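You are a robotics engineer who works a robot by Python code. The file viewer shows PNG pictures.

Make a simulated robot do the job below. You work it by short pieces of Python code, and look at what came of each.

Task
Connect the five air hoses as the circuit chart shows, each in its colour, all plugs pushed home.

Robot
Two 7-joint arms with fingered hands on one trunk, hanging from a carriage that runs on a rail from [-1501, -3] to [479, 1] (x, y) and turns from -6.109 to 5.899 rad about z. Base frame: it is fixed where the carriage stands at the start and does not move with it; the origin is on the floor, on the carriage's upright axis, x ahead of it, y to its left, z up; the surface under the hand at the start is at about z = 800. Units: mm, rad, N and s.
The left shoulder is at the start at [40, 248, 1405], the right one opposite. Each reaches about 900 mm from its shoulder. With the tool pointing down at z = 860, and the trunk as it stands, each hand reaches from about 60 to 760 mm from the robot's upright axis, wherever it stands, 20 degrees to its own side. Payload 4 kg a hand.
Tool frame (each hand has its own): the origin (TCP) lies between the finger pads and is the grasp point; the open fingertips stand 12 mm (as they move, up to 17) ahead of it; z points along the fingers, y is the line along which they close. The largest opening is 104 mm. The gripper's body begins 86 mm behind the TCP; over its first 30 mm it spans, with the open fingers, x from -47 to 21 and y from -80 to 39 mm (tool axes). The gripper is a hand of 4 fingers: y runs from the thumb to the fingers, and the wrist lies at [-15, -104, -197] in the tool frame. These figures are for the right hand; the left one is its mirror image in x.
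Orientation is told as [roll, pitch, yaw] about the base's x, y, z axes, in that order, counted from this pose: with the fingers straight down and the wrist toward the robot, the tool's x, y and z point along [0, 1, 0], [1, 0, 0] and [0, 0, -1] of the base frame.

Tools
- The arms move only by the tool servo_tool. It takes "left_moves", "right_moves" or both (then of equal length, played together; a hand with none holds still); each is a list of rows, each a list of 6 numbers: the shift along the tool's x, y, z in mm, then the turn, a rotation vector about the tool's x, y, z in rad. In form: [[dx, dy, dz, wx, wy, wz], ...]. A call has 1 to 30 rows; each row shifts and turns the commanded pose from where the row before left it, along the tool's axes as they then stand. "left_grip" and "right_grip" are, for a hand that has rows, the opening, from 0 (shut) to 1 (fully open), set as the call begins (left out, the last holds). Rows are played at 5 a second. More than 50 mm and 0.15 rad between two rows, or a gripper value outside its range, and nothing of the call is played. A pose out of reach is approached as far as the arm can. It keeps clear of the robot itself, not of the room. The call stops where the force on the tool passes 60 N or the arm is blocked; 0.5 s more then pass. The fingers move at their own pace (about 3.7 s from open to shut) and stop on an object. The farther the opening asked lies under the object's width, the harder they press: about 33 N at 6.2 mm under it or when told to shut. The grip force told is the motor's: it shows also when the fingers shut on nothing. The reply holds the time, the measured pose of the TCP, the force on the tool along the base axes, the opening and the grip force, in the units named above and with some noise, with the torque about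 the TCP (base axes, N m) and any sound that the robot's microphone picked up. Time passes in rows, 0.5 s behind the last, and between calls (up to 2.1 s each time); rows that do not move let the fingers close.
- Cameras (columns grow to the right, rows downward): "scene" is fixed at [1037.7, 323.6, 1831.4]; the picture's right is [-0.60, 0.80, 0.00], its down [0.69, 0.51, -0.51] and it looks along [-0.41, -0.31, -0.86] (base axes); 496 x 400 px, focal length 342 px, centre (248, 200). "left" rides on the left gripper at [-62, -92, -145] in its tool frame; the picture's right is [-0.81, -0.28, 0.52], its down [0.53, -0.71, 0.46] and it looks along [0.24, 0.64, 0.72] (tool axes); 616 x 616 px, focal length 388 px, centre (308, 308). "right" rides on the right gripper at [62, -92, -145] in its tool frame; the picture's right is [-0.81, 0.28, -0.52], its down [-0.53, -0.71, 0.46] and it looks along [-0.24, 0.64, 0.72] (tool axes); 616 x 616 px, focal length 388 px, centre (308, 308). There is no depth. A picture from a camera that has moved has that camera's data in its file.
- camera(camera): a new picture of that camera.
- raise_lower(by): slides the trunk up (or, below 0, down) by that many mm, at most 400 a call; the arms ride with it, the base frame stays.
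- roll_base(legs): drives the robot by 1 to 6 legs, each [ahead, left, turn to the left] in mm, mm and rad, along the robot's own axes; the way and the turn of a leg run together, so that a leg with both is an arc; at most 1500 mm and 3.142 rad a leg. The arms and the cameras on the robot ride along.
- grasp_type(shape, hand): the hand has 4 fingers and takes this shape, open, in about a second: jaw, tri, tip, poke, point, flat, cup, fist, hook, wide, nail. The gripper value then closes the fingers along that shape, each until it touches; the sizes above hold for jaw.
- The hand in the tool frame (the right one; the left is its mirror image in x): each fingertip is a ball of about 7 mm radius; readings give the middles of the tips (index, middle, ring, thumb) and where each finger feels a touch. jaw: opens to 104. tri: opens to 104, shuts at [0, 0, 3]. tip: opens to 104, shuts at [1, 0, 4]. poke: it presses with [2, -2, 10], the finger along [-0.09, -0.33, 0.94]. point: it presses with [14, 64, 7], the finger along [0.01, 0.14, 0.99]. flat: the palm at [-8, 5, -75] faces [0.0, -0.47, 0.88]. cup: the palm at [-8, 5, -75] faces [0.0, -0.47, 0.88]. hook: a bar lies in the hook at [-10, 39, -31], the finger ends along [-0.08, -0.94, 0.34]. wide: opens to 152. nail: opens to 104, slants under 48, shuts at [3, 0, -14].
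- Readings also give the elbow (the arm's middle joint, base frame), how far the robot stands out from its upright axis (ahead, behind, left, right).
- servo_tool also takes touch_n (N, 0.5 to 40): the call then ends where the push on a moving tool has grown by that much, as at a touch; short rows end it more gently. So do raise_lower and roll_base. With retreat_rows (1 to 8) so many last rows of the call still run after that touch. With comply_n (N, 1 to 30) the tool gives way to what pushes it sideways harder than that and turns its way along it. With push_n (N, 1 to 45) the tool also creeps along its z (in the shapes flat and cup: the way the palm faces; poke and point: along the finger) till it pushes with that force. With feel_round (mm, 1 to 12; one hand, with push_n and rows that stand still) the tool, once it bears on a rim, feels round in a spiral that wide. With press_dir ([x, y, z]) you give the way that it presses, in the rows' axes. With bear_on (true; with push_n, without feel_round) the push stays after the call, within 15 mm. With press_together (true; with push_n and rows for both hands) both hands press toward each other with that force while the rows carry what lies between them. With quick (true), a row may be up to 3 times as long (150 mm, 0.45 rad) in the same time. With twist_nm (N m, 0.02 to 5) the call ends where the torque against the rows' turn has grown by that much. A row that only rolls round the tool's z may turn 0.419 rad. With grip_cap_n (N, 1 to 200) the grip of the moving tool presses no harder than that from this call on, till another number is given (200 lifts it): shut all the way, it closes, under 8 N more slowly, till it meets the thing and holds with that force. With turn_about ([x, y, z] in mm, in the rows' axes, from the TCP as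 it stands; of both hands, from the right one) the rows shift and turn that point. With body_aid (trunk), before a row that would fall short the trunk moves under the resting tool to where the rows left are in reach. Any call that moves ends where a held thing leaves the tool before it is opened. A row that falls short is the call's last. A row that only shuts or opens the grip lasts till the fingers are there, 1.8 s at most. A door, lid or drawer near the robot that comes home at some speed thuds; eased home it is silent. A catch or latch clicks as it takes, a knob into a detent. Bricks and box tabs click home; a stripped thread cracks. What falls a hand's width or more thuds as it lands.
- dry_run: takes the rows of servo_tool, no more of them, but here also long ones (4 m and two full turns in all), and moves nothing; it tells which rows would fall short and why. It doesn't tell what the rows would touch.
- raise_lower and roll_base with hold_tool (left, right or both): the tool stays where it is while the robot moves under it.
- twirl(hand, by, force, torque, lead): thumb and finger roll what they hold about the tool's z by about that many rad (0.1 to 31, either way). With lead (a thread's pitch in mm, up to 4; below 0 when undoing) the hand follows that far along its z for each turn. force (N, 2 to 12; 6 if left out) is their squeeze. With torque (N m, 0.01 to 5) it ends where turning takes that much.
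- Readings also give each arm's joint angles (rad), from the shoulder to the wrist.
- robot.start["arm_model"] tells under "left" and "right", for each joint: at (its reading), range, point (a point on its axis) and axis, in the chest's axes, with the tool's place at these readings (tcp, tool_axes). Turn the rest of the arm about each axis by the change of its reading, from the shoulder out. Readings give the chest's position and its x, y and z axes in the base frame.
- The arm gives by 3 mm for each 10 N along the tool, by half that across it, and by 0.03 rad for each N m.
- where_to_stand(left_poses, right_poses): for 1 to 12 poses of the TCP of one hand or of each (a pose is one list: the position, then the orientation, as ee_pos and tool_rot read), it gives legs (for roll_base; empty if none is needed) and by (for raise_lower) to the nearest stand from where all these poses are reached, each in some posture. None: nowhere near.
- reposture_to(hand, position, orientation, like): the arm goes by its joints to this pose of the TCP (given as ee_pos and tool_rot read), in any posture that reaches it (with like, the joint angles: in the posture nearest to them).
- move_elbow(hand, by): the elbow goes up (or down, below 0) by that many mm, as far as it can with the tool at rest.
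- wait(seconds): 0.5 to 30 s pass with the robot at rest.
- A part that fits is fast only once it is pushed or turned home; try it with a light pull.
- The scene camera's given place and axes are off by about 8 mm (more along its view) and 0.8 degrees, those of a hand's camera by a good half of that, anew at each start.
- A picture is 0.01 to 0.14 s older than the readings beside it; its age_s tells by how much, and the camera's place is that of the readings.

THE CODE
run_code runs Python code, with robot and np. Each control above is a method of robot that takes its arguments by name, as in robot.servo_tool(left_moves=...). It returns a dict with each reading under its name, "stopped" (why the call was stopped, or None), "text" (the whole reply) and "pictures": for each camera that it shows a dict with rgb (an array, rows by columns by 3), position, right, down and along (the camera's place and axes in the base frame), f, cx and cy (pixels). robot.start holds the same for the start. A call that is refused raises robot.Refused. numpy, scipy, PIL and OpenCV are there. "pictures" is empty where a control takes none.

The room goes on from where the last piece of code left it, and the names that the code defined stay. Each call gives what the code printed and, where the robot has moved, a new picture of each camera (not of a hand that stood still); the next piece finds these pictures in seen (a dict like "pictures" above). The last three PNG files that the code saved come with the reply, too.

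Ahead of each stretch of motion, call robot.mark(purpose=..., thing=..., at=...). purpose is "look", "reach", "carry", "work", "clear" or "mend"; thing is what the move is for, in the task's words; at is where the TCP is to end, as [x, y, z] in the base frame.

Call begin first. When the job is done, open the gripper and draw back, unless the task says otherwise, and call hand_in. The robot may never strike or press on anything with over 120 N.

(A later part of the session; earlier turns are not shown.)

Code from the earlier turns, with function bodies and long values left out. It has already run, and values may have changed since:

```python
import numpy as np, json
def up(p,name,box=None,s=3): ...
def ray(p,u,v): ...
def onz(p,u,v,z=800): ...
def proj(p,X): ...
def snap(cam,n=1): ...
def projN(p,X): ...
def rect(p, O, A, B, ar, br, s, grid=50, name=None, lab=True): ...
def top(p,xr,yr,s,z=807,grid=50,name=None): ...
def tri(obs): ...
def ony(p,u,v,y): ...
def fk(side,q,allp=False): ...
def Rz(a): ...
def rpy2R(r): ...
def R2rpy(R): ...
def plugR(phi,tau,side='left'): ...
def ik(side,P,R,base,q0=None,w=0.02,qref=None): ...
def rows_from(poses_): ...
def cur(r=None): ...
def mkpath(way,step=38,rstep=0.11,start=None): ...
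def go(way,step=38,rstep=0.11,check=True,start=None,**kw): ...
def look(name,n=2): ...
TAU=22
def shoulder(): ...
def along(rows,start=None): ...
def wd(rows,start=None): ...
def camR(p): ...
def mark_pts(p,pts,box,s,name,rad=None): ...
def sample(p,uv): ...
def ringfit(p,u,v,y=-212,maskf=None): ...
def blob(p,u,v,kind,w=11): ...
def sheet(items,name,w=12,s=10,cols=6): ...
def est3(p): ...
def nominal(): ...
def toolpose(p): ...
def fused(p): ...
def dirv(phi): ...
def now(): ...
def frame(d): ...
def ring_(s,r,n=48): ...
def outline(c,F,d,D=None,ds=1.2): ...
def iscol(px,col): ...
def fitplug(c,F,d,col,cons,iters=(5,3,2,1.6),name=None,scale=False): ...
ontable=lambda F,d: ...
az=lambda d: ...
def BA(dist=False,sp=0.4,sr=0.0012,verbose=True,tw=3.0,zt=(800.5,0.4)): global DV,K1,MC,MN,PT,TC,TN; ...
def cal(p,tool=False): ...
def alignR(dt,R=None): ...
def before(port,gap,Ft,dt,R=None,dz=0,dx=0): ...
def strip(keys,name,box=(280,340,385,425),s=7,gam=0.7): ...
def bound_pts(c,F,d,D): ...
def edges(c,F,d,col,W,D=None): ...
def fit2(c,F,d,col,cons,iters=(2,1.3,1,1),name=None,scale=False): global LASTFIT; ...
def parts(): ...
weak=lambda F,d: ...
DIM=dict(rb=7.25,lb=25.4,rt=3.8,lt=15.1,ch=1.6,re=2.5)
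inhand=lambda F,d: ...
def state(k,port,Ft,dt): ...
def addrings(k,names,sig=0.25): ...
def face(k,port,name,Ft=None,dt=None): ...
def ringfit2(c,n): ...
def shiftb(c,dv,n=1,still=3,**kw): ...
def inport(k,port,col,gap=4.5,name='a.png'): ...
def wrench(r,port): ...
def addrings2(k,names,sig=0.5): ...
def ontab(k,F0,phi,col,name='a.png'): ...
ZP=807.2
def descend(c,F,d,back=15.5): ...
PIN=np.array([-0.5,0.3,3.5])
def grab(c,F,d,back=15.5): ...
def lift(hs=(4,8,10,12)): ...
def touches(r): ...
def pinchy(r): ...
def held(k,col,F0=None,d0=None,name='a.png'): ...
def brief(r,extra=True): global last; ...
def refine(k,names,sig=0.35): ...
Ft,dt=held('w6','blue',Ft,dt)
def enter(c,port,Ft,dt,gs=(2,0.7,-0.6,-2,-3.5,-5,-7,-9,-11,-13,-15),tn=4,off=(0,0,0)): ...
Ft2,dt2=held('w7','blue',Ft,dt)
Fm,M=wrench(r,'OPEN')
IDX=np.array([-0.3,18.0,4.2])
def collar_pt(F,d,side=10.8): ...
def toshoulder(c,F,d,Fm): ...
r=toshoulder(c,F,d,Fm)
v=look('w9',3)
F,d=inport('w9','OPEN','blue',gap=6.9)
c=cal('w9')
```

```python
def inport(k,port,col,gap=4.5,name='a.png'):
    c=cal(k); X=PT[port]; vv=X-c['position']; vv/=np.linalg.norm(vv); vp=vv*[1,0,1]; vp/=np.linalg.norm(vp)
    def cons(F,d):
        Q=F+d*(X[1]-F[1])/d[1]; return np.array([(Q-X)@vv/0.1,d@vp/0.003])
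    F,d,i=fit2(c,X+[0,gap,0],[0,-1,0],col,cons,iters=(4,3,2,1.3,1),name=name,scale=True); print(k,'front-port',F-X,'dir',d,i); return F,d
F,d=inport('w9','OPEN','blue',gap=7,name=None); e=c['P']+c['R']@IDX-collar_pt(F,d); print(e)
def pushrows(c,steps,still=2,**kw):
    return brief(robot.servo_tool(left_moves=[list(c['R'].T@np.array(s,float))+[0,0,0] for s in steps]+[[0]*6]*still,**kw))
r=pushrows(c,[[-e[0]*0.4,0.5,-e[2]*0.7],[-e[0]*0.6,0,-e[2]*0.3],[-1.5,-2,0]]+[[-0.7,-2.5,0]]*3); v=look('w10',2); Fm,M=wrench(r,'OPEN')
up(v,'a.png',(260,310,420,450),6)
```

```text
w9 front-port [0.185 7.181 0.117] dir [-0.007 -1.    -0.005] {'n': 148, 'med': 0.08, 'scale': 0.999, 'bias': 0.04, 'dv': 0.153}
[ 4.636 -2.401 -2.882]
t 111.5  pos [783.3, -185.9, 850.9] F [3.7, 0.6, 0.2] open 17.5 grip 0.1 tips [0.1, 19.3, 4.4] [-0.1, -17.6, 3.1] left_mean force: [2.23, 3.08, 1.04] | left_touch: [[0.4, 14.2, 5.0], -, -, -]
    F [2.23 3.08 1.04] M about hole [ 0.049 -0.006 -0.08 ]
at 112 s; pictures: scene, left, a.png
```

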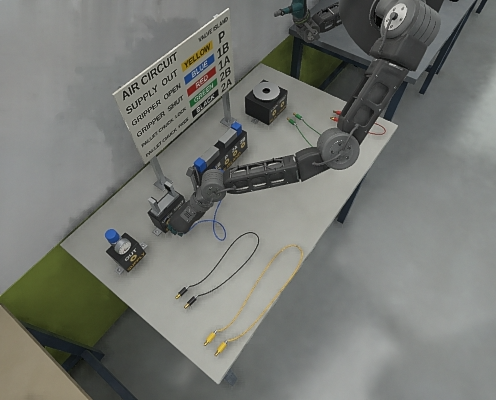

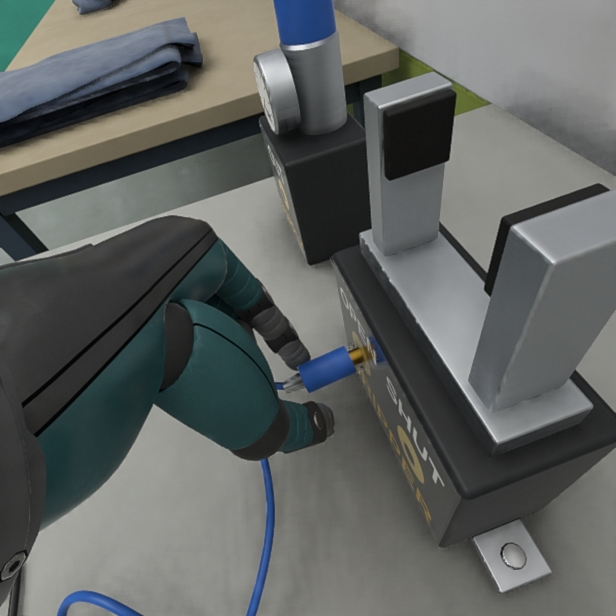

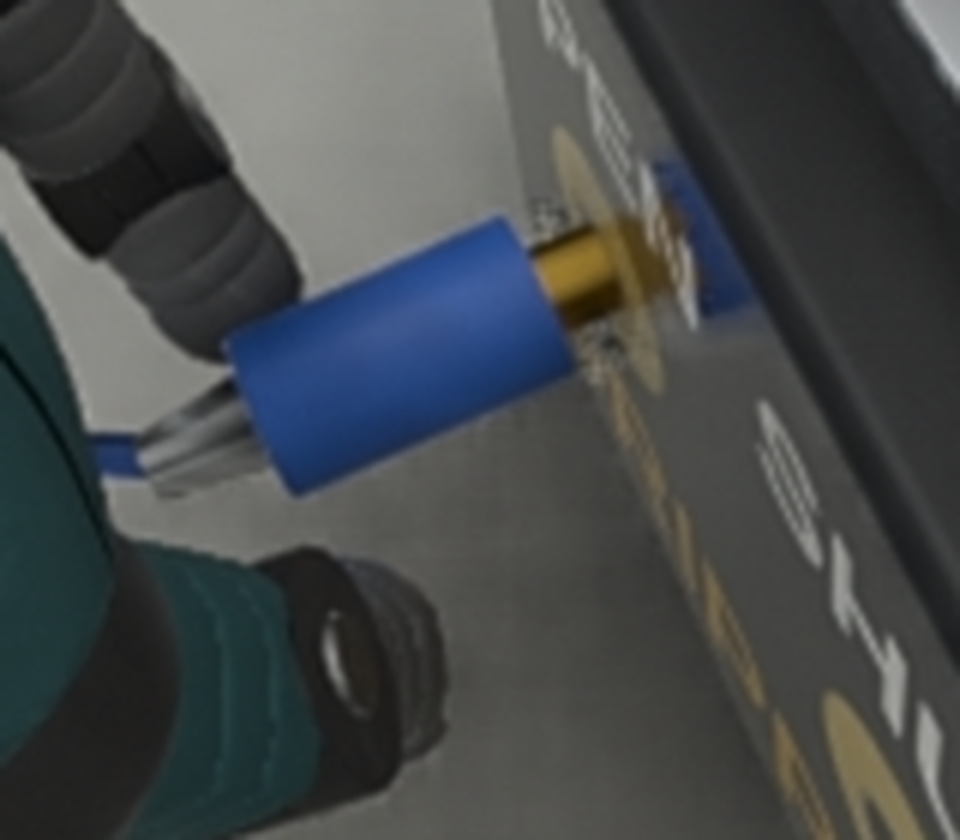

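```python
PINC=np.array([-0.5,0.6,3.7])
refine('w10',['SHUT']); c=cal('w10'); Rg=plugR(-90,TAU); G=PT['OPEN']+[0,7.2+25.4+7,0]
robot.mark(purpose="mend",thing="blue plug, pushed home in gripper OPEN",at=(G-Rg@PINC).tolist())
r=go([(G-Rg@PINC,Rg)],step=6,start=(c['P']+[-1.5,-0.5,0],c['R'])); v=look('w11',3); refine('w11',['SHUT','OUT']); F,d=inport('w11','OPEN','blue',gap=7.2); c=cal('w11')
e=c['P']+c['R']@PINC-np.array([PT['OPEN'][0],F[1]+32.2,PT['OPEN'][2]]); print(e)
```

```text
rings SHUT[0.1 0.3] dv [0.118 0.003 0.035]
t 112.6  pos [790.5, -177.0, 846.0] F [-0.4, 0.6, -0.9] open 17.2 grip 0.0 tips [0.2, 14.3, 3.7] [-0.1, -17.6, 3.1] 
  rings SHUT[-2.   0.6] OUT[-0.7  1.1] dv [-0.188 -0.681  0.594]
w11 front-port [-0.611  6.793 -0.349] dir [ 0.049 -0.998  0.028] {'n': 151, 'med': 0.08, 'scale': 1.011, 'bias': -0.06, 'dv': 0.144}
[-0.935 -0.647 -1.388]
at 113 s; pictures: scene, left, a.png
```

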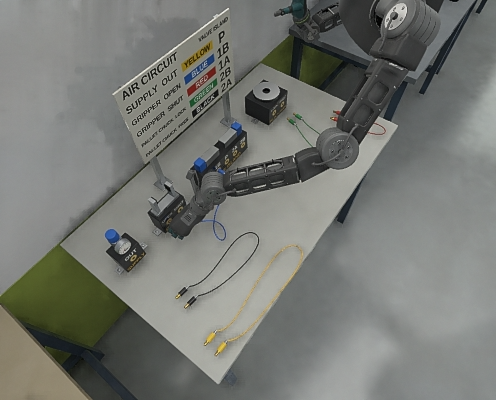

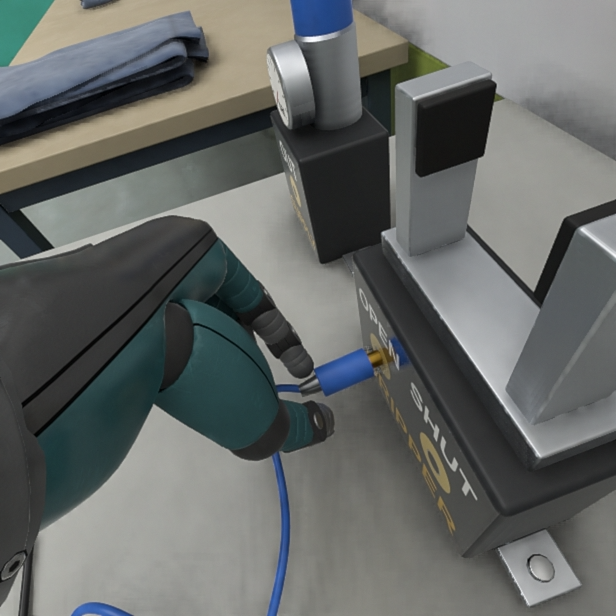

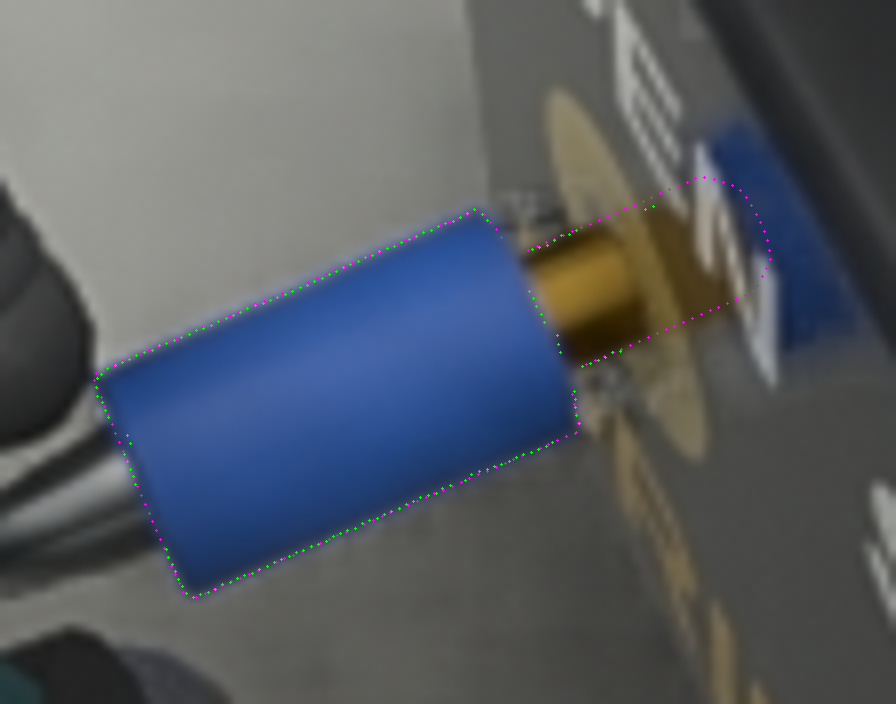

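```python
def heard(r): return 'heard' in r['text'] and 'snap' in r['text']
def pushhome(c,port,gap,tag):
    tot=np.zeros(3); ks=[]; dv=np.array([-4,-(gap+11),0.]); n=6
    for j in range(7):
        r=pushrows(c,[dv/n]*n,still=0); tot+=dv; k=f'{tag}_{j}'; look(k,1); ks.append(k); Fm,M=wrench(r,port); tips=np.array(r['left_fingertips'])
        if heard(r) or r['stopped'] or tips[3,0]-tips[0,0]>7.5 or r['left_opening']>6 or Fm[1]>36: break
        py=(tips[0,1]+tips[3,1])/2
        dv=np.array([np.clip(-12*M[2],-2.5 if py<6 else -0.5,2),-4.5,np.clip(8*M[0],-1,1)]); n=2
    strip(ks[-4:],'a.png',box=(280,325,385,410)); print('total',tot)
    return r,tot
robot.mark(purpose="work",thing="blue plug, pushed home in gripper OPEN",at=(PT['OPEN']+[0,33,4]).tolist())
r=pushrows(c,[[0,1,0.8]],still=3,left_grip=0)
r,tot=pushhome(c,'OPEN',7,'w12')
```

```text
t 113.9  pos [790.6, -175.6, 847.4] F [0.4, 3.0, 1.3] open 0.0 grip 33.3 tips [-0.6, 7.8, 5.2] [0.2, -6.5, 2.8] left_mean force: [-0.04, 0.23, 0.1] | left_touch: [[-0.8, 4.4, 5.9], -, -, [-1.0, -3.4, 4.4]]
t 115.4  pos [791.2, -178.9, 846.0] F [-0.1, 19.3, 4.3] open 0.0 grip 32.6 tips [-0.5, 9.7, 4.2] [2.7, -4.7, 2.8] left_touch: [[-0.7, 6.4, 6.0], -, -, [2.6, -0.9, 4.1]]
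    F [-0.1 19.3  4.3] M about hole [ 0.25  -0.037  0.17 ]
t 115.9  pos [791.6, -180.8, 847.5] F [0.4, 23.5, 3.3] open 0.0 grip 32.6 tips [-0.4, 11.3, 5.4] [4.1, -3.8, 1.8] left_touch: [[-0.9, 8.5, 6.6], -, -, [2.7, 1.2, 4.0]]
    F [ 0.4 23.5  3.3] M about hole [ 0.147 -0.028  0.215]
t 116.7  pos [787.6, -181.2, 847.1] F [2.1, 28.6, 1.0] open 0.0 grip 32.7 tips [-0.1, 14.2, 6.1] [4.5, -1.0, 0.3] left_touch: [[-1.8, 10.3, 6.2], -, -, [3.4, 3.9, 3.4]]
    F [ 2.1 28.6  1. ] M about hole [0.064 0.    0.167]
t 117.3  pos [787.7, -181.7, 846.9] F [2.6, 32.6, 2.6] open 0.0 grip 33.2 tips [-0.1, 14.2, 6.1] [4.2, 0.6, 1.0] left_touch: [[-1.7, 11.1, 6.0], -, -, [4.4, 3.9, 2.3]]
    F [ 2.6 32.6  2.6] M about hole [ 0.126 -0.062  0.273]
t 117.9  pos [789.1, -182.5, 845.1] F [0.5, 38.0, 3.6] open 0.0 grip 33.4 tips [-0.1, 14.2, 6.1] [4.5, -0.1, 1.5] left_touch: [[-2.1, 11.8, 6.3], -, -, [3.9, 4.1, 3.1]]
    F [ 0.5 38.   3.6] M about hole [ 0.269 -0.009  0.441]
total [ -9.538 -36.      3.511]
at 118 s; pictures: scene, right, left, a.png
```

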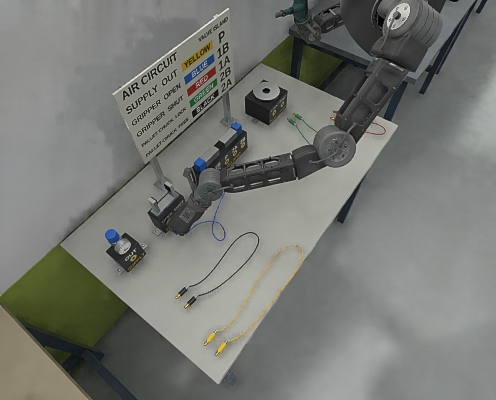

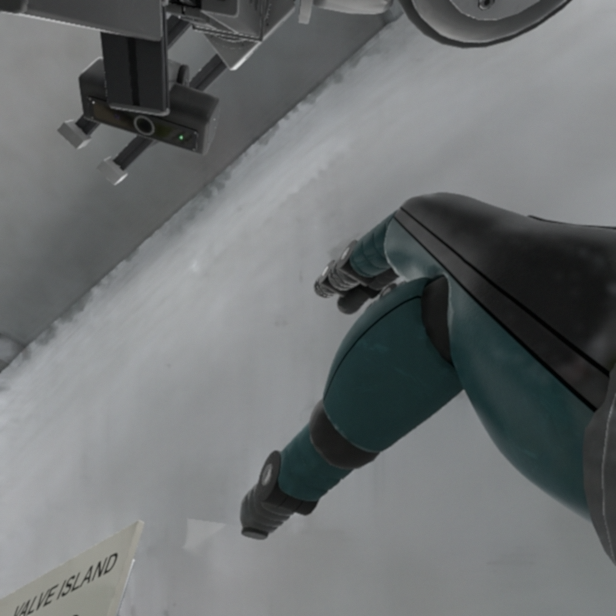

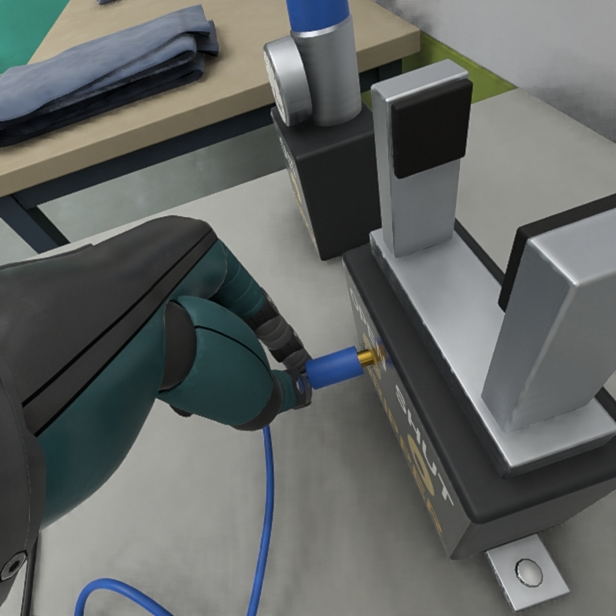

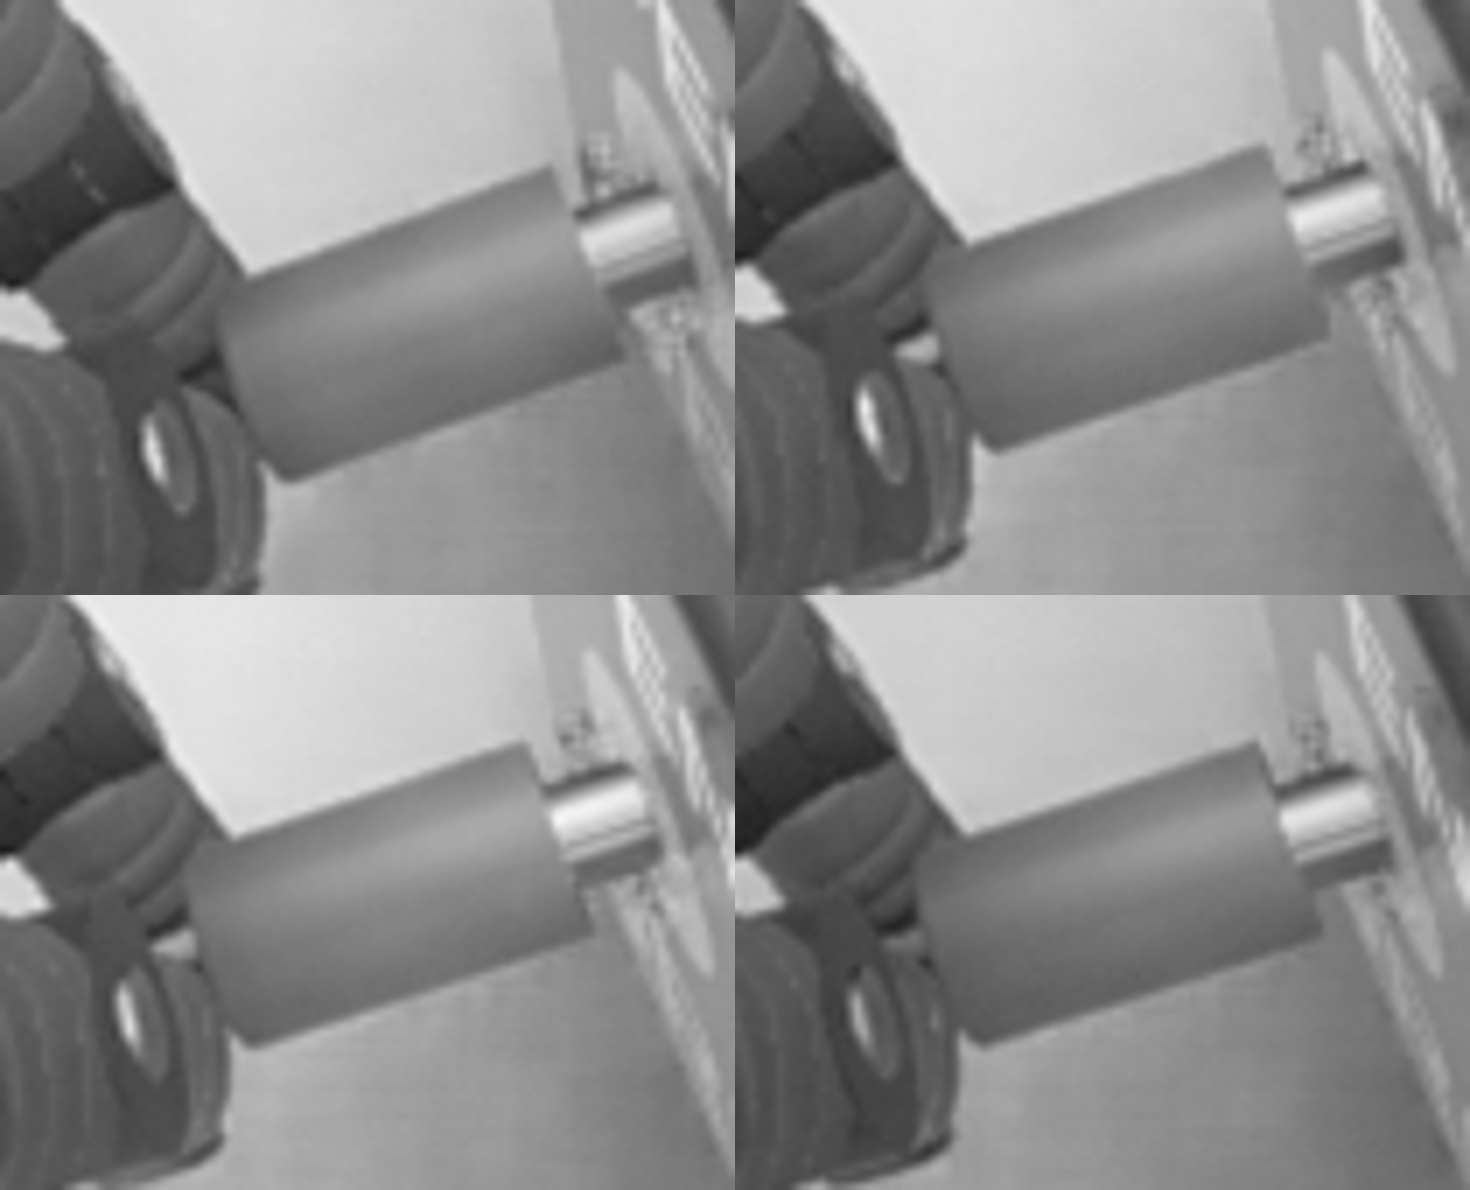

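```python
r=pushrows(c,[[-0.4,2.5,0.3]]*5,still=2); tot+=[-2,12.5,1.5]; v=look('w13',1); Fm,M=wrench(r,'OPEN')
ks=['w13']
for j in range(3):
    if heard(r): break
    dv=np.array([np.clip(-12*M[2],-2,2),0,np.clip(12*M[0],-1.5,1.5)])
    r=pushrows(c,[dv/2]*2,still=2); tot+=dv; look(f'w14_{j}',1); ks.append(f'w14_{j}'); Fm,M=wrench(r,'OPEN')
strip(ks[-4:],'a.png',box=(280,325,385,410)); print(tot)
```

```text
t 119.4  pos [783.8, -186.4, 850.1] F [2.7, 18.0, 1.2] open 0.0 grip 33.1 tips [-0.5, 15.3, 5.6] [2.9, 2.2, -0.8] left_mean force: [3.28, 17.92, -0.03] | left_touch: [[-1.0, 13.9, 5.2], -, -, [2.2, 6.0, 2.2]] | heard: snap
    F [ 3.28 17.92 -0.03] M about hole [-0.004  0.019  0.063]
[-11.538 -23.5     5.011]
at 119 s; pictures: scene, left, a.png
```

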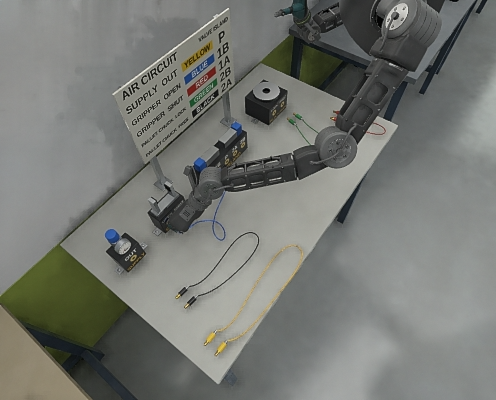

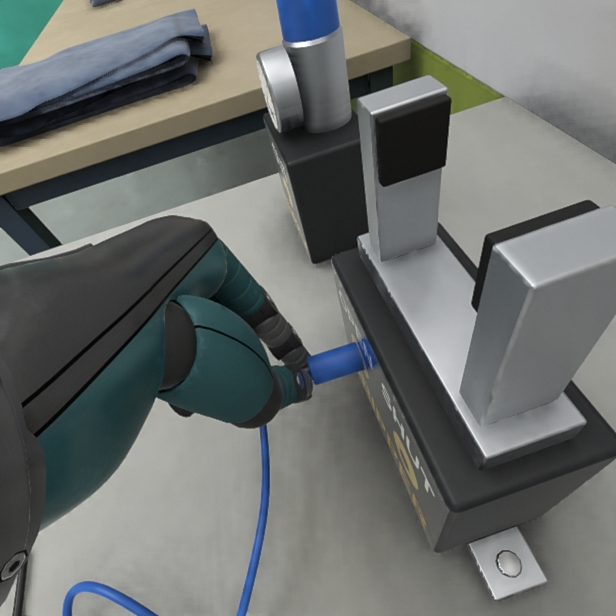

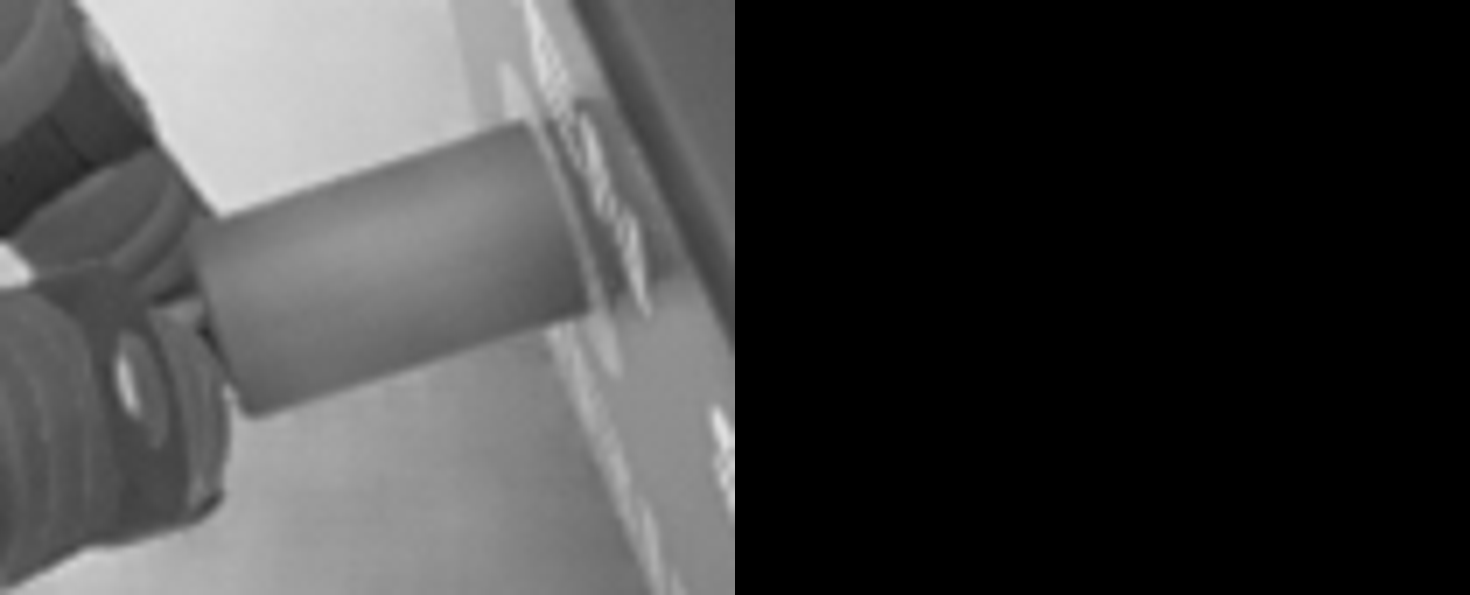

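```python
def unload_pull(c,tot,P_start,pull=3.5):
    act=np.array(last['left_ee_pos'])-P_start
    dv=act+[-0.5,1.5+pull,-0.2]-tot; n=max(3,int(np.ceil(np.linalg.norm(dv)/5)))
    return pushrows(c,[dv/n]*n,still=2)
def letgo(c):
    py=pinchy(last)
    return pushrows(c,[[0,-2,0],[py*0.3,0,0],[py*0.5,0,0],[py*0.2,0,0],[0,2,8],[0,8,16]],still=0,left_grip=0.22)
robot.mark(purpose="work",thing="blue plug in gripper OPEN, light pull",at=(PT['OPEN']+[-7,36,5]).tolist())
r=unload_pull(c,tot,np.array([790.6,-175.6,847.4]))
robot.mark(purpose="clear",thing="blue plug in gripper OPEN",at=(PT['OPEN']+[0,45,30]).tolist())
r=letgo(c); v=look('w15',2); up(v,'b.png',(280,320,440,460),6)
c=cal('w1')
for uv in ((541,266),(605,267)):
    X=onz(c,*uv,ZP); print(X)
c,Fg,dg=ontab('w1',onz(c,541,268,ZP),-100,'green',name='c.png')
robot.mark(purpose="reach",thing="green hose, first plug",at=(Fg-15.5*dg+[0,0,4]).tolist())
def hover(F,d,h,back=15.5):
    Rg=plugR(az(d),TAU); return F-back*d+[0,0,h]-Rg@PIN,Rg
r=go([([700,-140,890],plugR(-90,TAU)),([260,-135,880],plugR(-97,TAU)),hover(Fg,dg,26)],start=now()); v=look('x1',2)
c,F,d=ontab('x1',Fg,az(dg),'green')
```

```text
t 120.9  pos [783.9, -184.5, 849.5] F [1.0, -1.4, -0.9] open 0.0 grip 33.3 tips [-0.5, 15.3, 5.6] [1.1, 2.2, 0.2] left_mean force: [0.51, -1.07, -0.64] | left_touch: [[-1.6, 13.8, 6.1], -, -, [0.7, 6.5, 2.9]]
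t 122.6  pos [794.0, -175.6, 873.7] F [-1.3, -0.1, -0.1] open 22.8 grip 0.1 tips [0.0, 19.1, 4.5] [-0.3, -20.4, 3.1] 
[ 154.076 -168.873  807.2  ]
[ 114.42  -163.279  807.2  ]
w1 [ 155.809 -163.385  807.2  ] -102.6 {'n': 95, 'med': 0.16, 'scale': 1.005, 'bias': -0.22, 'dv': 0.692}
t 127.3  pos [158.7, -145.6, 834.1] F [0.4, 0.0, -0.3] open 22.8 grip 0.0 tips [0.0, 19.1, 4.5] [-0.3, -20.4, 3.1] 
x1 [ 154.82 -163.13  807.2 ] -102.2 {'n': 136, 'med': 0.09, 'scale': 0.99, 'bias': 0.4, 'dv': 0.061}
at 127 s; pictures: scene, left, b.png, c.png, a.png
```

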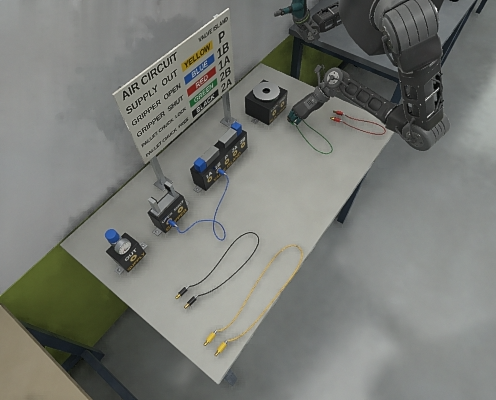

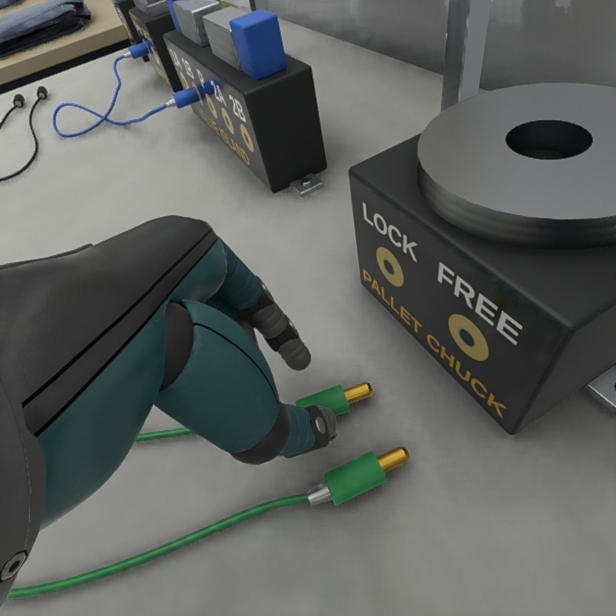

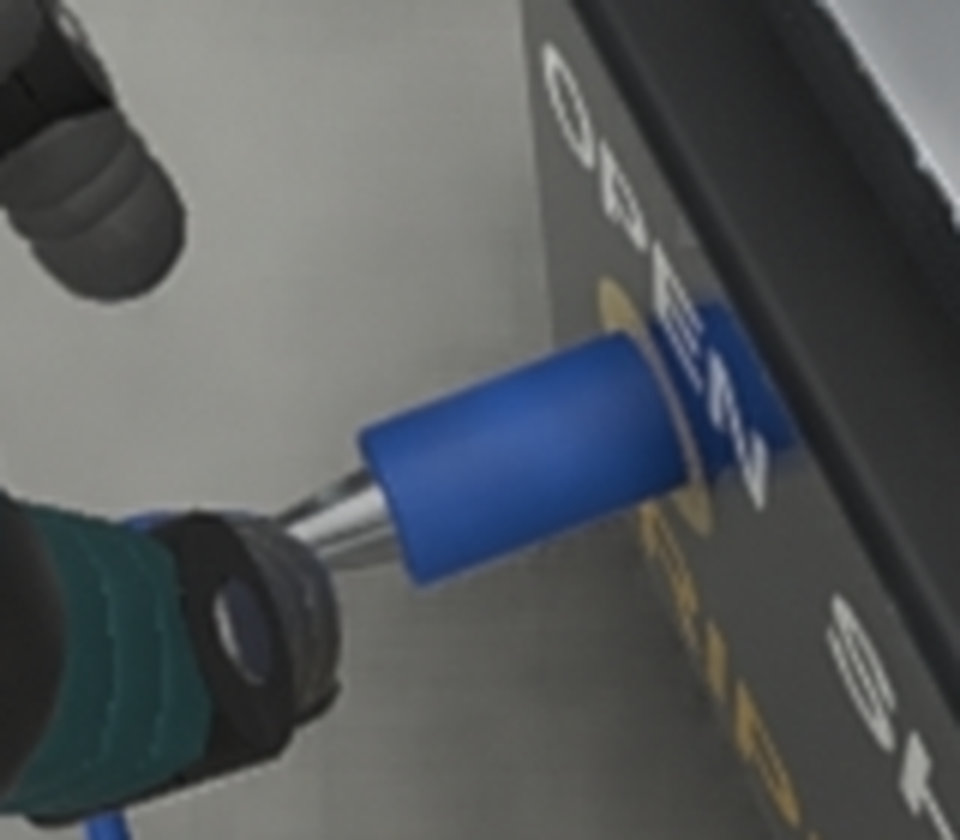

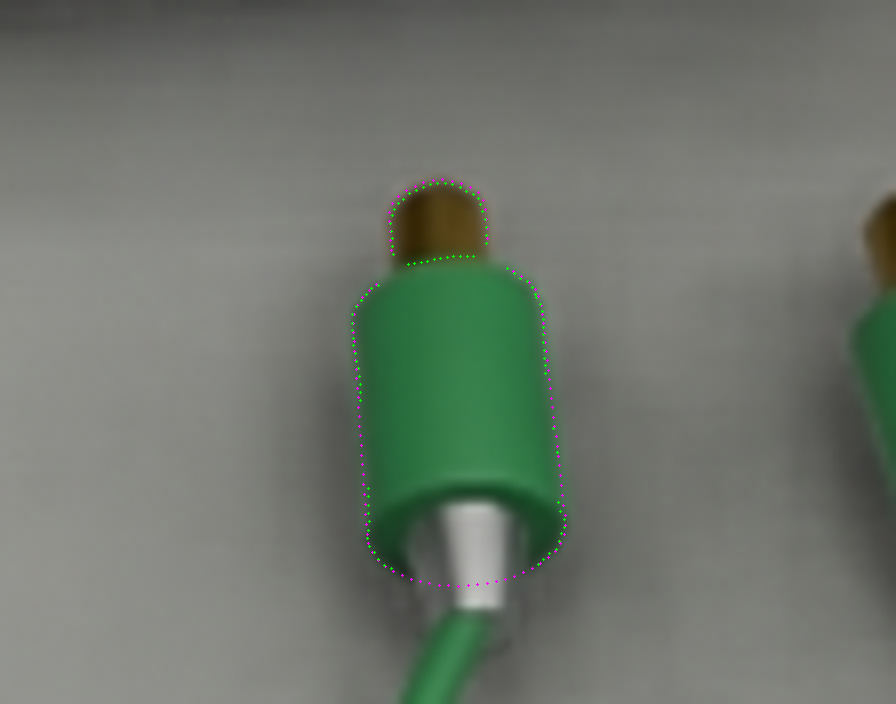

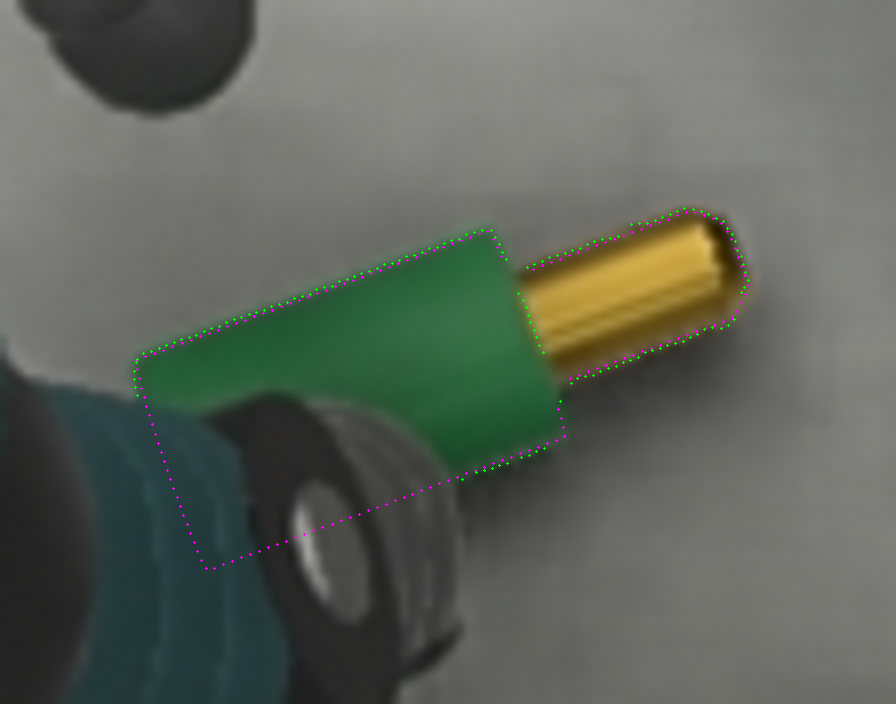

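```python
addrings('x1',['LOCK','FREE','2B']); s=BA(zt=(800,0.7),sp=0.6,verbose=False); c,F,d=ontab('x1',F,az(d),'green',name=None)
def grab(c,F,d,back=15.5):
    Rg=plugR(az(d),TAU); G=F-back*d; h0=(c['P']+c['R']@PIN-G)[2]
    rows=rows_from([(c['P'],c['R'])]+[(G+[0,0,h]-Rg@PIN,Rg) for h in (21,16,11,6.5,3.5,1.5,0,-1.5,-3,-4.5) if h<h0-2])
    r=brief(robot.servo_tool(left_moves=rows,touch_n=3))
    assert r['left_ee_pos'][2]<814.5
    return brief(robot.servo_tool(left_moves=[[0]*6]*3,left_grip=0,grip_cap_n=200,push_n=3,press_dir=(Rg.T@[0,0,-1.]).tolist()))
r=grab(c,F,d)
robot.mark(purpose="carry",thing="green hose, first plug, to valve island 2B",at=(PT['2B']+[0,32,5]).tolist())
r=lift(); v=look('x2',2); Ft,dt=held('x2','green',name=None)
DT0=np.array([-0.93,-0.025,0.365]); DT0/=np.linalg.norm(DT0); FT0=np.array([-15,-0.5,11.7])
r=go([([280,-140,862],plugR(-92,TAU)),before(PT['2B'],20,FT0,DT0)],step=28,start=now()); v=look('x3',3)
refine('x3',['2A','P','2B']); Ft,dt=held('x3','green',Ft,dt); c=state('x3','2B',Ft,dt)
```

```text
x1 LOCK[0.9 0.8] FREE[1.1 1. ] 2B[0.2 0.2]
mount [-4.293 -3.352 -5.157 -0.524  2.467  8.993 -0.    -0.   ] sd [0.479 0.332 0.754 1.033 0.771 0.537 0.001 0.001] chi2 72.9 dof 158 dv rms [0.428 0.477 0.424 0.295 0.634 0.449]
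x1 [ 155.186 -163.218  807.2  ] -102.2 {'n': 135, 'med': 0.09, 'scale': 0.991, 'bias': 0.4, 'dv': 0.061}
t 129.4 STOP stopped in row 8 (left hand): the force on the tool changed by as much as was asked; the commanded pose now li pos [158.0, -147.6, 813.2] F [-0.1, 0.3, 0.8] open 22.9 grip 0.1 tips [0.0, 19.1, 4.5] [-0.3, -20.4, 3.1] left_touch: [-, -, -, [4.8, -22.0, 12.4]]
t 131.5  pos [158.1, -147.9, 812.9] F [0.8, -0.6, 3.9] open 8.6 grip 32.9 tips [-1.4, 11.0, 4.6] [0.8, -10.2, 1.7] left_mean force: [-0.4, 0.09, 3.07] | left_touch: [[-0.2, 7.9, 4.5], -, -, [1.2, -5.8, 2.8]]
t 132.8  pos [158.6, -146.7, 845.7] F [0.8, 0.8, 0.9] open 9.9 grip 14.9 tips [-1.4, 11.0, 4.6] [-1.1, -13.2, 3.5] left_touch: [[-0.7, 6.9, 4.0], -, -, [-1.4, -7.7, 4.2]]
x2 Ft [-14.448  -0.663  10.799] dt [-0.963 -0.027  0.267] mid [ 0.486 -0.238  6.668] pitch 15.5 n 137 med 0.17 y0 -0.75 scale at y0 0.99
t 135.4  pos [393.2, -165.9, 848.9] F [0.5, -0.3, 0.6] open 9.7 grip 15.1 tips [-1.4, 11.0, 4.6] [0.0, -13.6, 2.7] left_touch: [[-0.1, 7.2, 3.7], -, -, [0.2, -7.8, 4.1]]
  rings 2A[1.  0.1] P[0.9 0.2] 2B[1.4 0.3] dv [0.329 0.512 0.052]
x3 Ft [-13.456  -1.22   11.113] dt [-0.925 -0.023  0.379] mid [ 0.88  -0.866  5.232] pitch 22.3 n 138 med 0.08 y0 -0.8 scale at y0 1.002
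  tip-port [-0.113 21.919 -1.745] front-port [-0.244 37.016 -1.472] dir [ 0.009 -1.    -0.018]
at 135 s; pictures: scene, left, a.png
```

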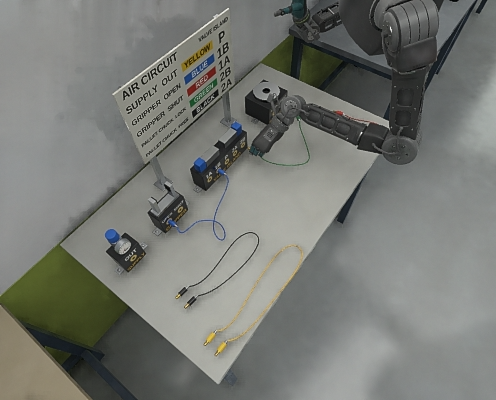

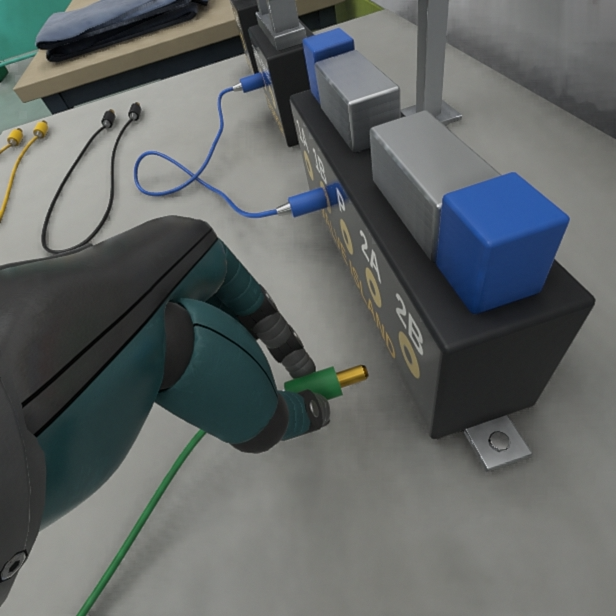

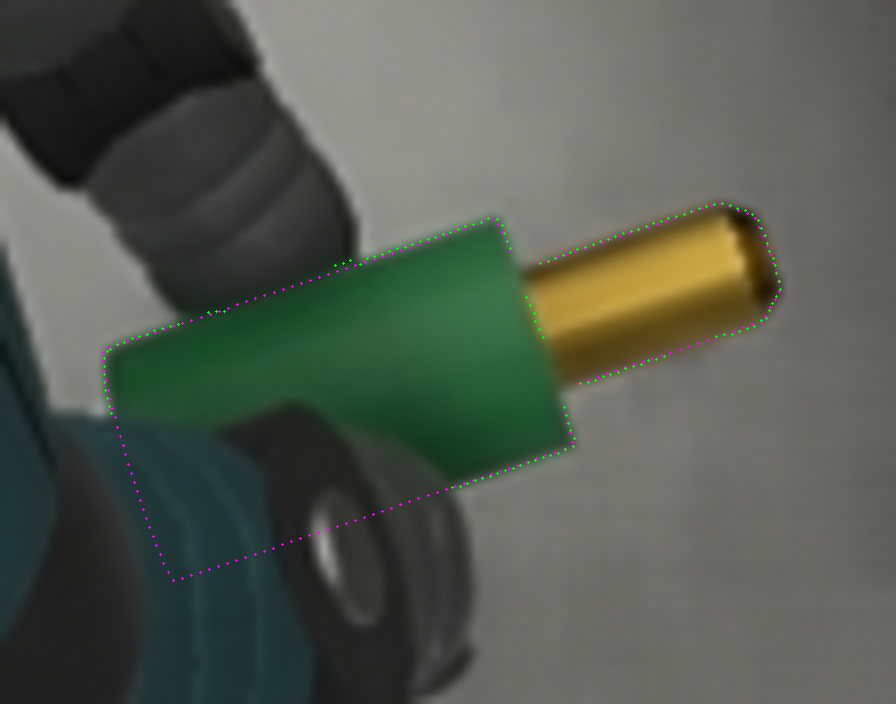

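```python
def closein(c,port,Ft,dt,col,rings,tag):
    r=go([before(PT[port],10,Ft,dt),before(PT[port],3.5,Ft,dt)],step=6,rstep=0.04,start=(c['P'],c['R'])); look(tag,3)
    refine(tag,rings); Ft,dt=held(tag,col,Ft,dt,name='b.png'); return state(tag,port,Ft,dt),Ft,dt
def tiperr(c,port,Ft,dt): return c['P']+c['R']@(Ft+DIM['lt']*dt)-PT[port]
c,Ft,dt=closein(c,'2B',Ft,dt,'green',['2A','P','2B'],'x4')
if np.abs(tiperr(c,'2B',Ft,dt)[[0,2]]).max()<2.2:
    robot.mark(purpose="work",thing="green plug into valve island 2B",at=before(PT['2B'],-15,Ft,dt)[0].tolist())
    r=enter(c,'2B',Ft,dt); v=look('x5',3); refine('x5',['2A','P']); Ft2,dt2=held('x5','green',Ft,dt); c=state('x5','2B',Ft2,dt2); Fm,M=wrench(r,'2B')
```

```text
t 136.6  pos [393.3, -183.7, 849.1] F [0.1, 0.6, -0.7] open 9.7 grip 14.5 tips [-1.4, 11.0, 4.6] [1.3, -11.8, 2.6] left_touch: [[-0.6, 6.8, 3.3], -, -, [0.7, -6.7, 4.3]]
  rings 2A[1.9 0.4] P[1.8 0.7] 2B[2.2 0.5] dv [0.408 0.933 0.43 ]
x4 Ft [-12.987  -1.791  11.382] dt [-0.923 -0.079  0.377] mid [ 1.315 -0.57   5.533] pitch 22.2 n 130 med 0.11 y0 -0.18 scale at y0 1.01
  tip-port [-2.089  4.5   -0.446] front-port [-1.25  19.577 -0.466] dir [-0.056 -0.998  0.001]
t 138.8 STOP stopped in row 8 (left hand): the force on the tool changed by as much as was asked; the commanded pose now li pos [396.3, -193.4, 850.7] F [-0.8, 1.5, 0.2] open 7.8 grip 28.3 tips [-1.4, 11.0, 4.6] [0.2, -10.1, 1.9] left_touch: [[-0.1, 7.3, 4.5], -, -, [0.7, -6.6, 4.1]]
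  rings 2A[ 0.9 -1.3] P[ 0.9 -0.3] dv [-0.366  0.646 -0.026]
x5 Ft [-12.027  -0.915  12.67 ] dt [-0.91  -0.085  0.406] mid [2.076 0.398 6.376] pitch 24.0 n 95 med 0.12 y0 0.4 scale at y0 1.002
  tip-port [ 0.716 -4.439 -1.414] front-port [ 1.657 10.625 -0.963] dir [-0.062 -0.998 -0.03 ]
    F [-0.8  1.5  0.2] M about hole [0.006 0.004 0.018]
at 139 s; pictures: scene, left, b.png, a.png
```

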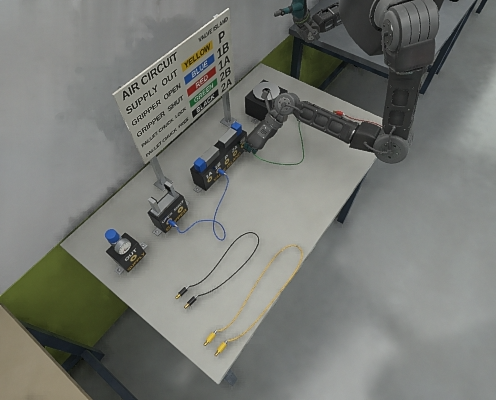

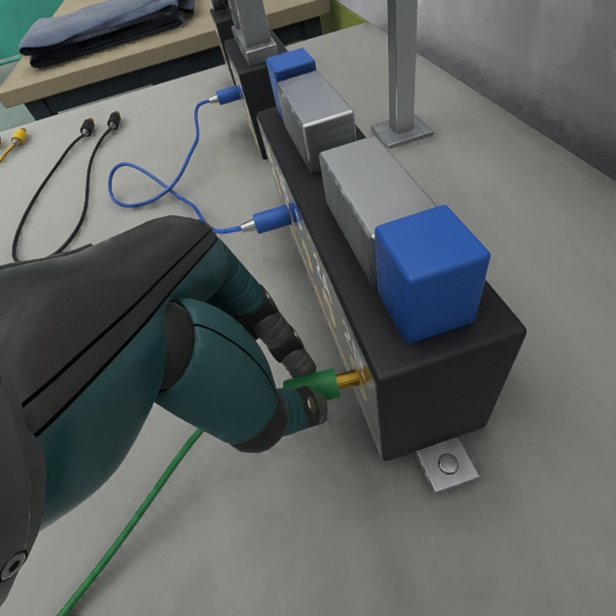

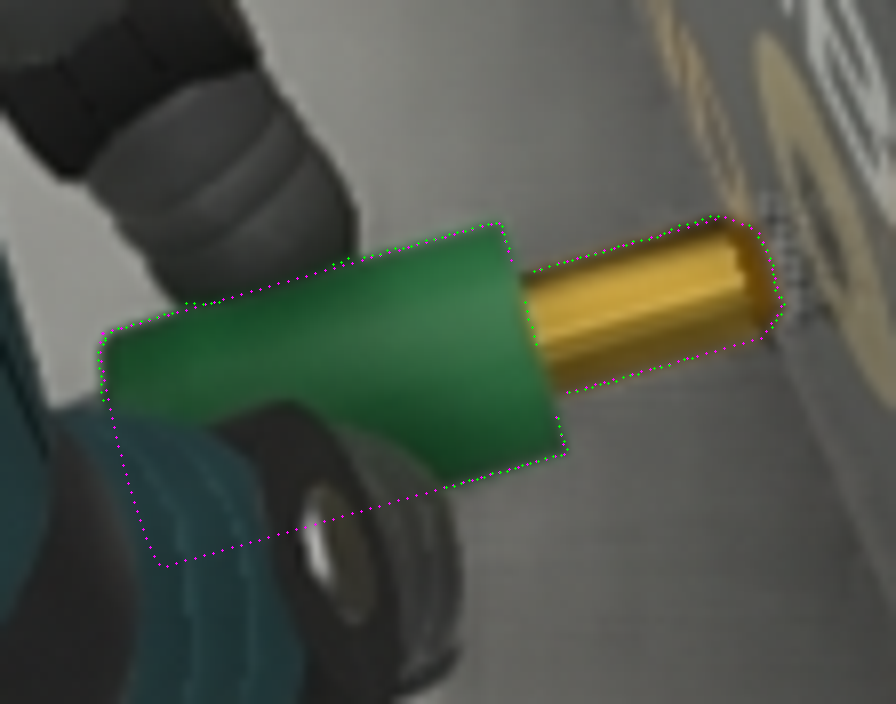

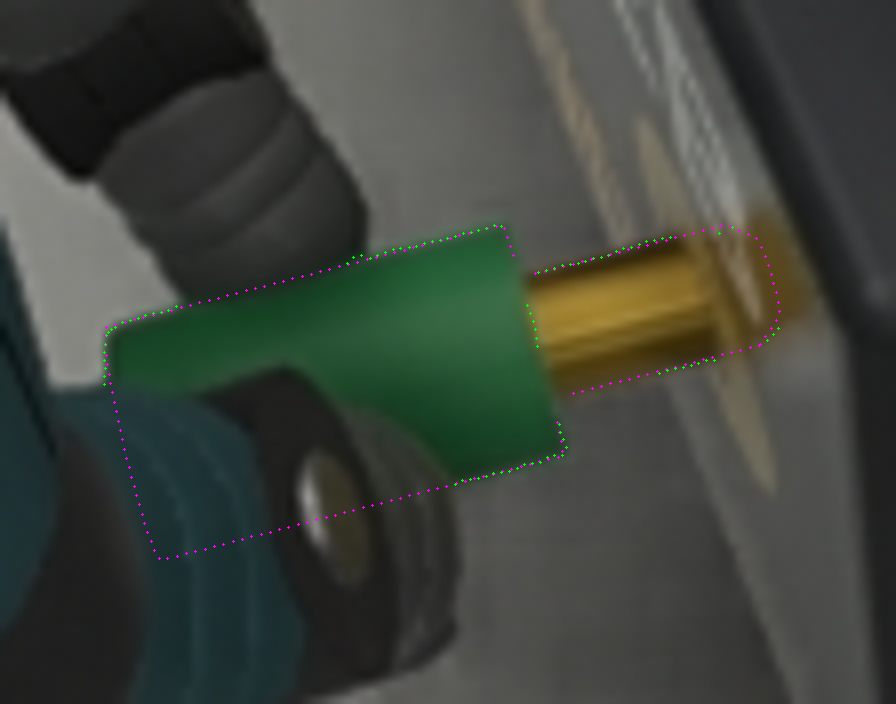

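```python
def twrows(dv,yaw,n,R=None):
    R=cur()[1] if R is None else R
    return rows_from([(np.array(dv,float)*i/n,Rz(yaw*i/n)@R) for i in range(n+1)])
def pushbody(port,tag,first=([-4.5,-9,0],0.08),nmax=5,fmax=14):
    tot=np.zeros(4); ks=[]; dv,yaw=first; n=4; y0=last['left_ee_pos'][1]
    for j in range(nmax):
        r=brief(robot.servo_tool(left_moves=twrows(dv,yaw,n))); tot+=np.r_[dv,yaw]; k=f'{tag}_{j}'; look(k,1); ks.append(k); Fm,M=wrench(r,port); tips=np.array(r['left_fingertips'])
        if heard(r) or r['stopped'] or r['left_ee_pos'][1]-PT[port][1]<12.5: break
        dv=np.array([np.clip(-18*M[2],-2.5,1.5),-4 if Fm[1]<fmax-4 else -1.5 if Fm[1]<fmax else 0,np.clip(10*M[0],-1,1)]); yaw=float(np.clip(0.4*M[2],-0.03,0.04)); n=2
    strip(ks[-4:],'a.png',box=(270,335,375,420)); print('total',tot)
    return r,tot
Pst=np.array(last['left_ee_pos']); r,tot=pushbody('2B','x6')
```

```text
t 140.1  pos [392.2, -198.2, 849.5] F [0.2, 7.6, 1.7] open 7.7 grip 32.9 tips [-0.7, 11.7, 4.2] [0.6, -9.6, 2.1] left_touch: [[0.0, 7.7, 4.0], -, -, [1.4, -5.9, 4.1]]
    F [0.2 7.6 1.7] M about hole [ 0.024 -0.016  0.003]
t 140.7  pos [393.1, -198.8, 850.6] F [0.1, 9.5, 3.1] open 7.7 grip 33.0 tips [-0.7, 11.7, 4.2] [0.6, -9.6, 2.1] left_touch: [[-0.3, 8.6, 3.6], -, -, [1.3, -5.8, 4.3]]
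    F [0.1 9.5 3.1] M about hole [0.047 0.003 0.041]
t 141.5  pos [392.2, -203.0, 850.8] F [1.0, 10.9, 1.2] open 7.7 grip 33.0 tips [-0.7, 11.7, 4.2] [0.6, -9.6, 2.1] left_touch: [[-0.2, 8.6, 3.8], -, -, [1.4, -4.8, 3.5]] | heard: snap
    F [ 1.  10.9  1.2] M about hole [-0.016  0.008  0.012]
total [ -5.288 -17.      0.708   0.098]
at 141 s; pictures: scene, left, a.png
```

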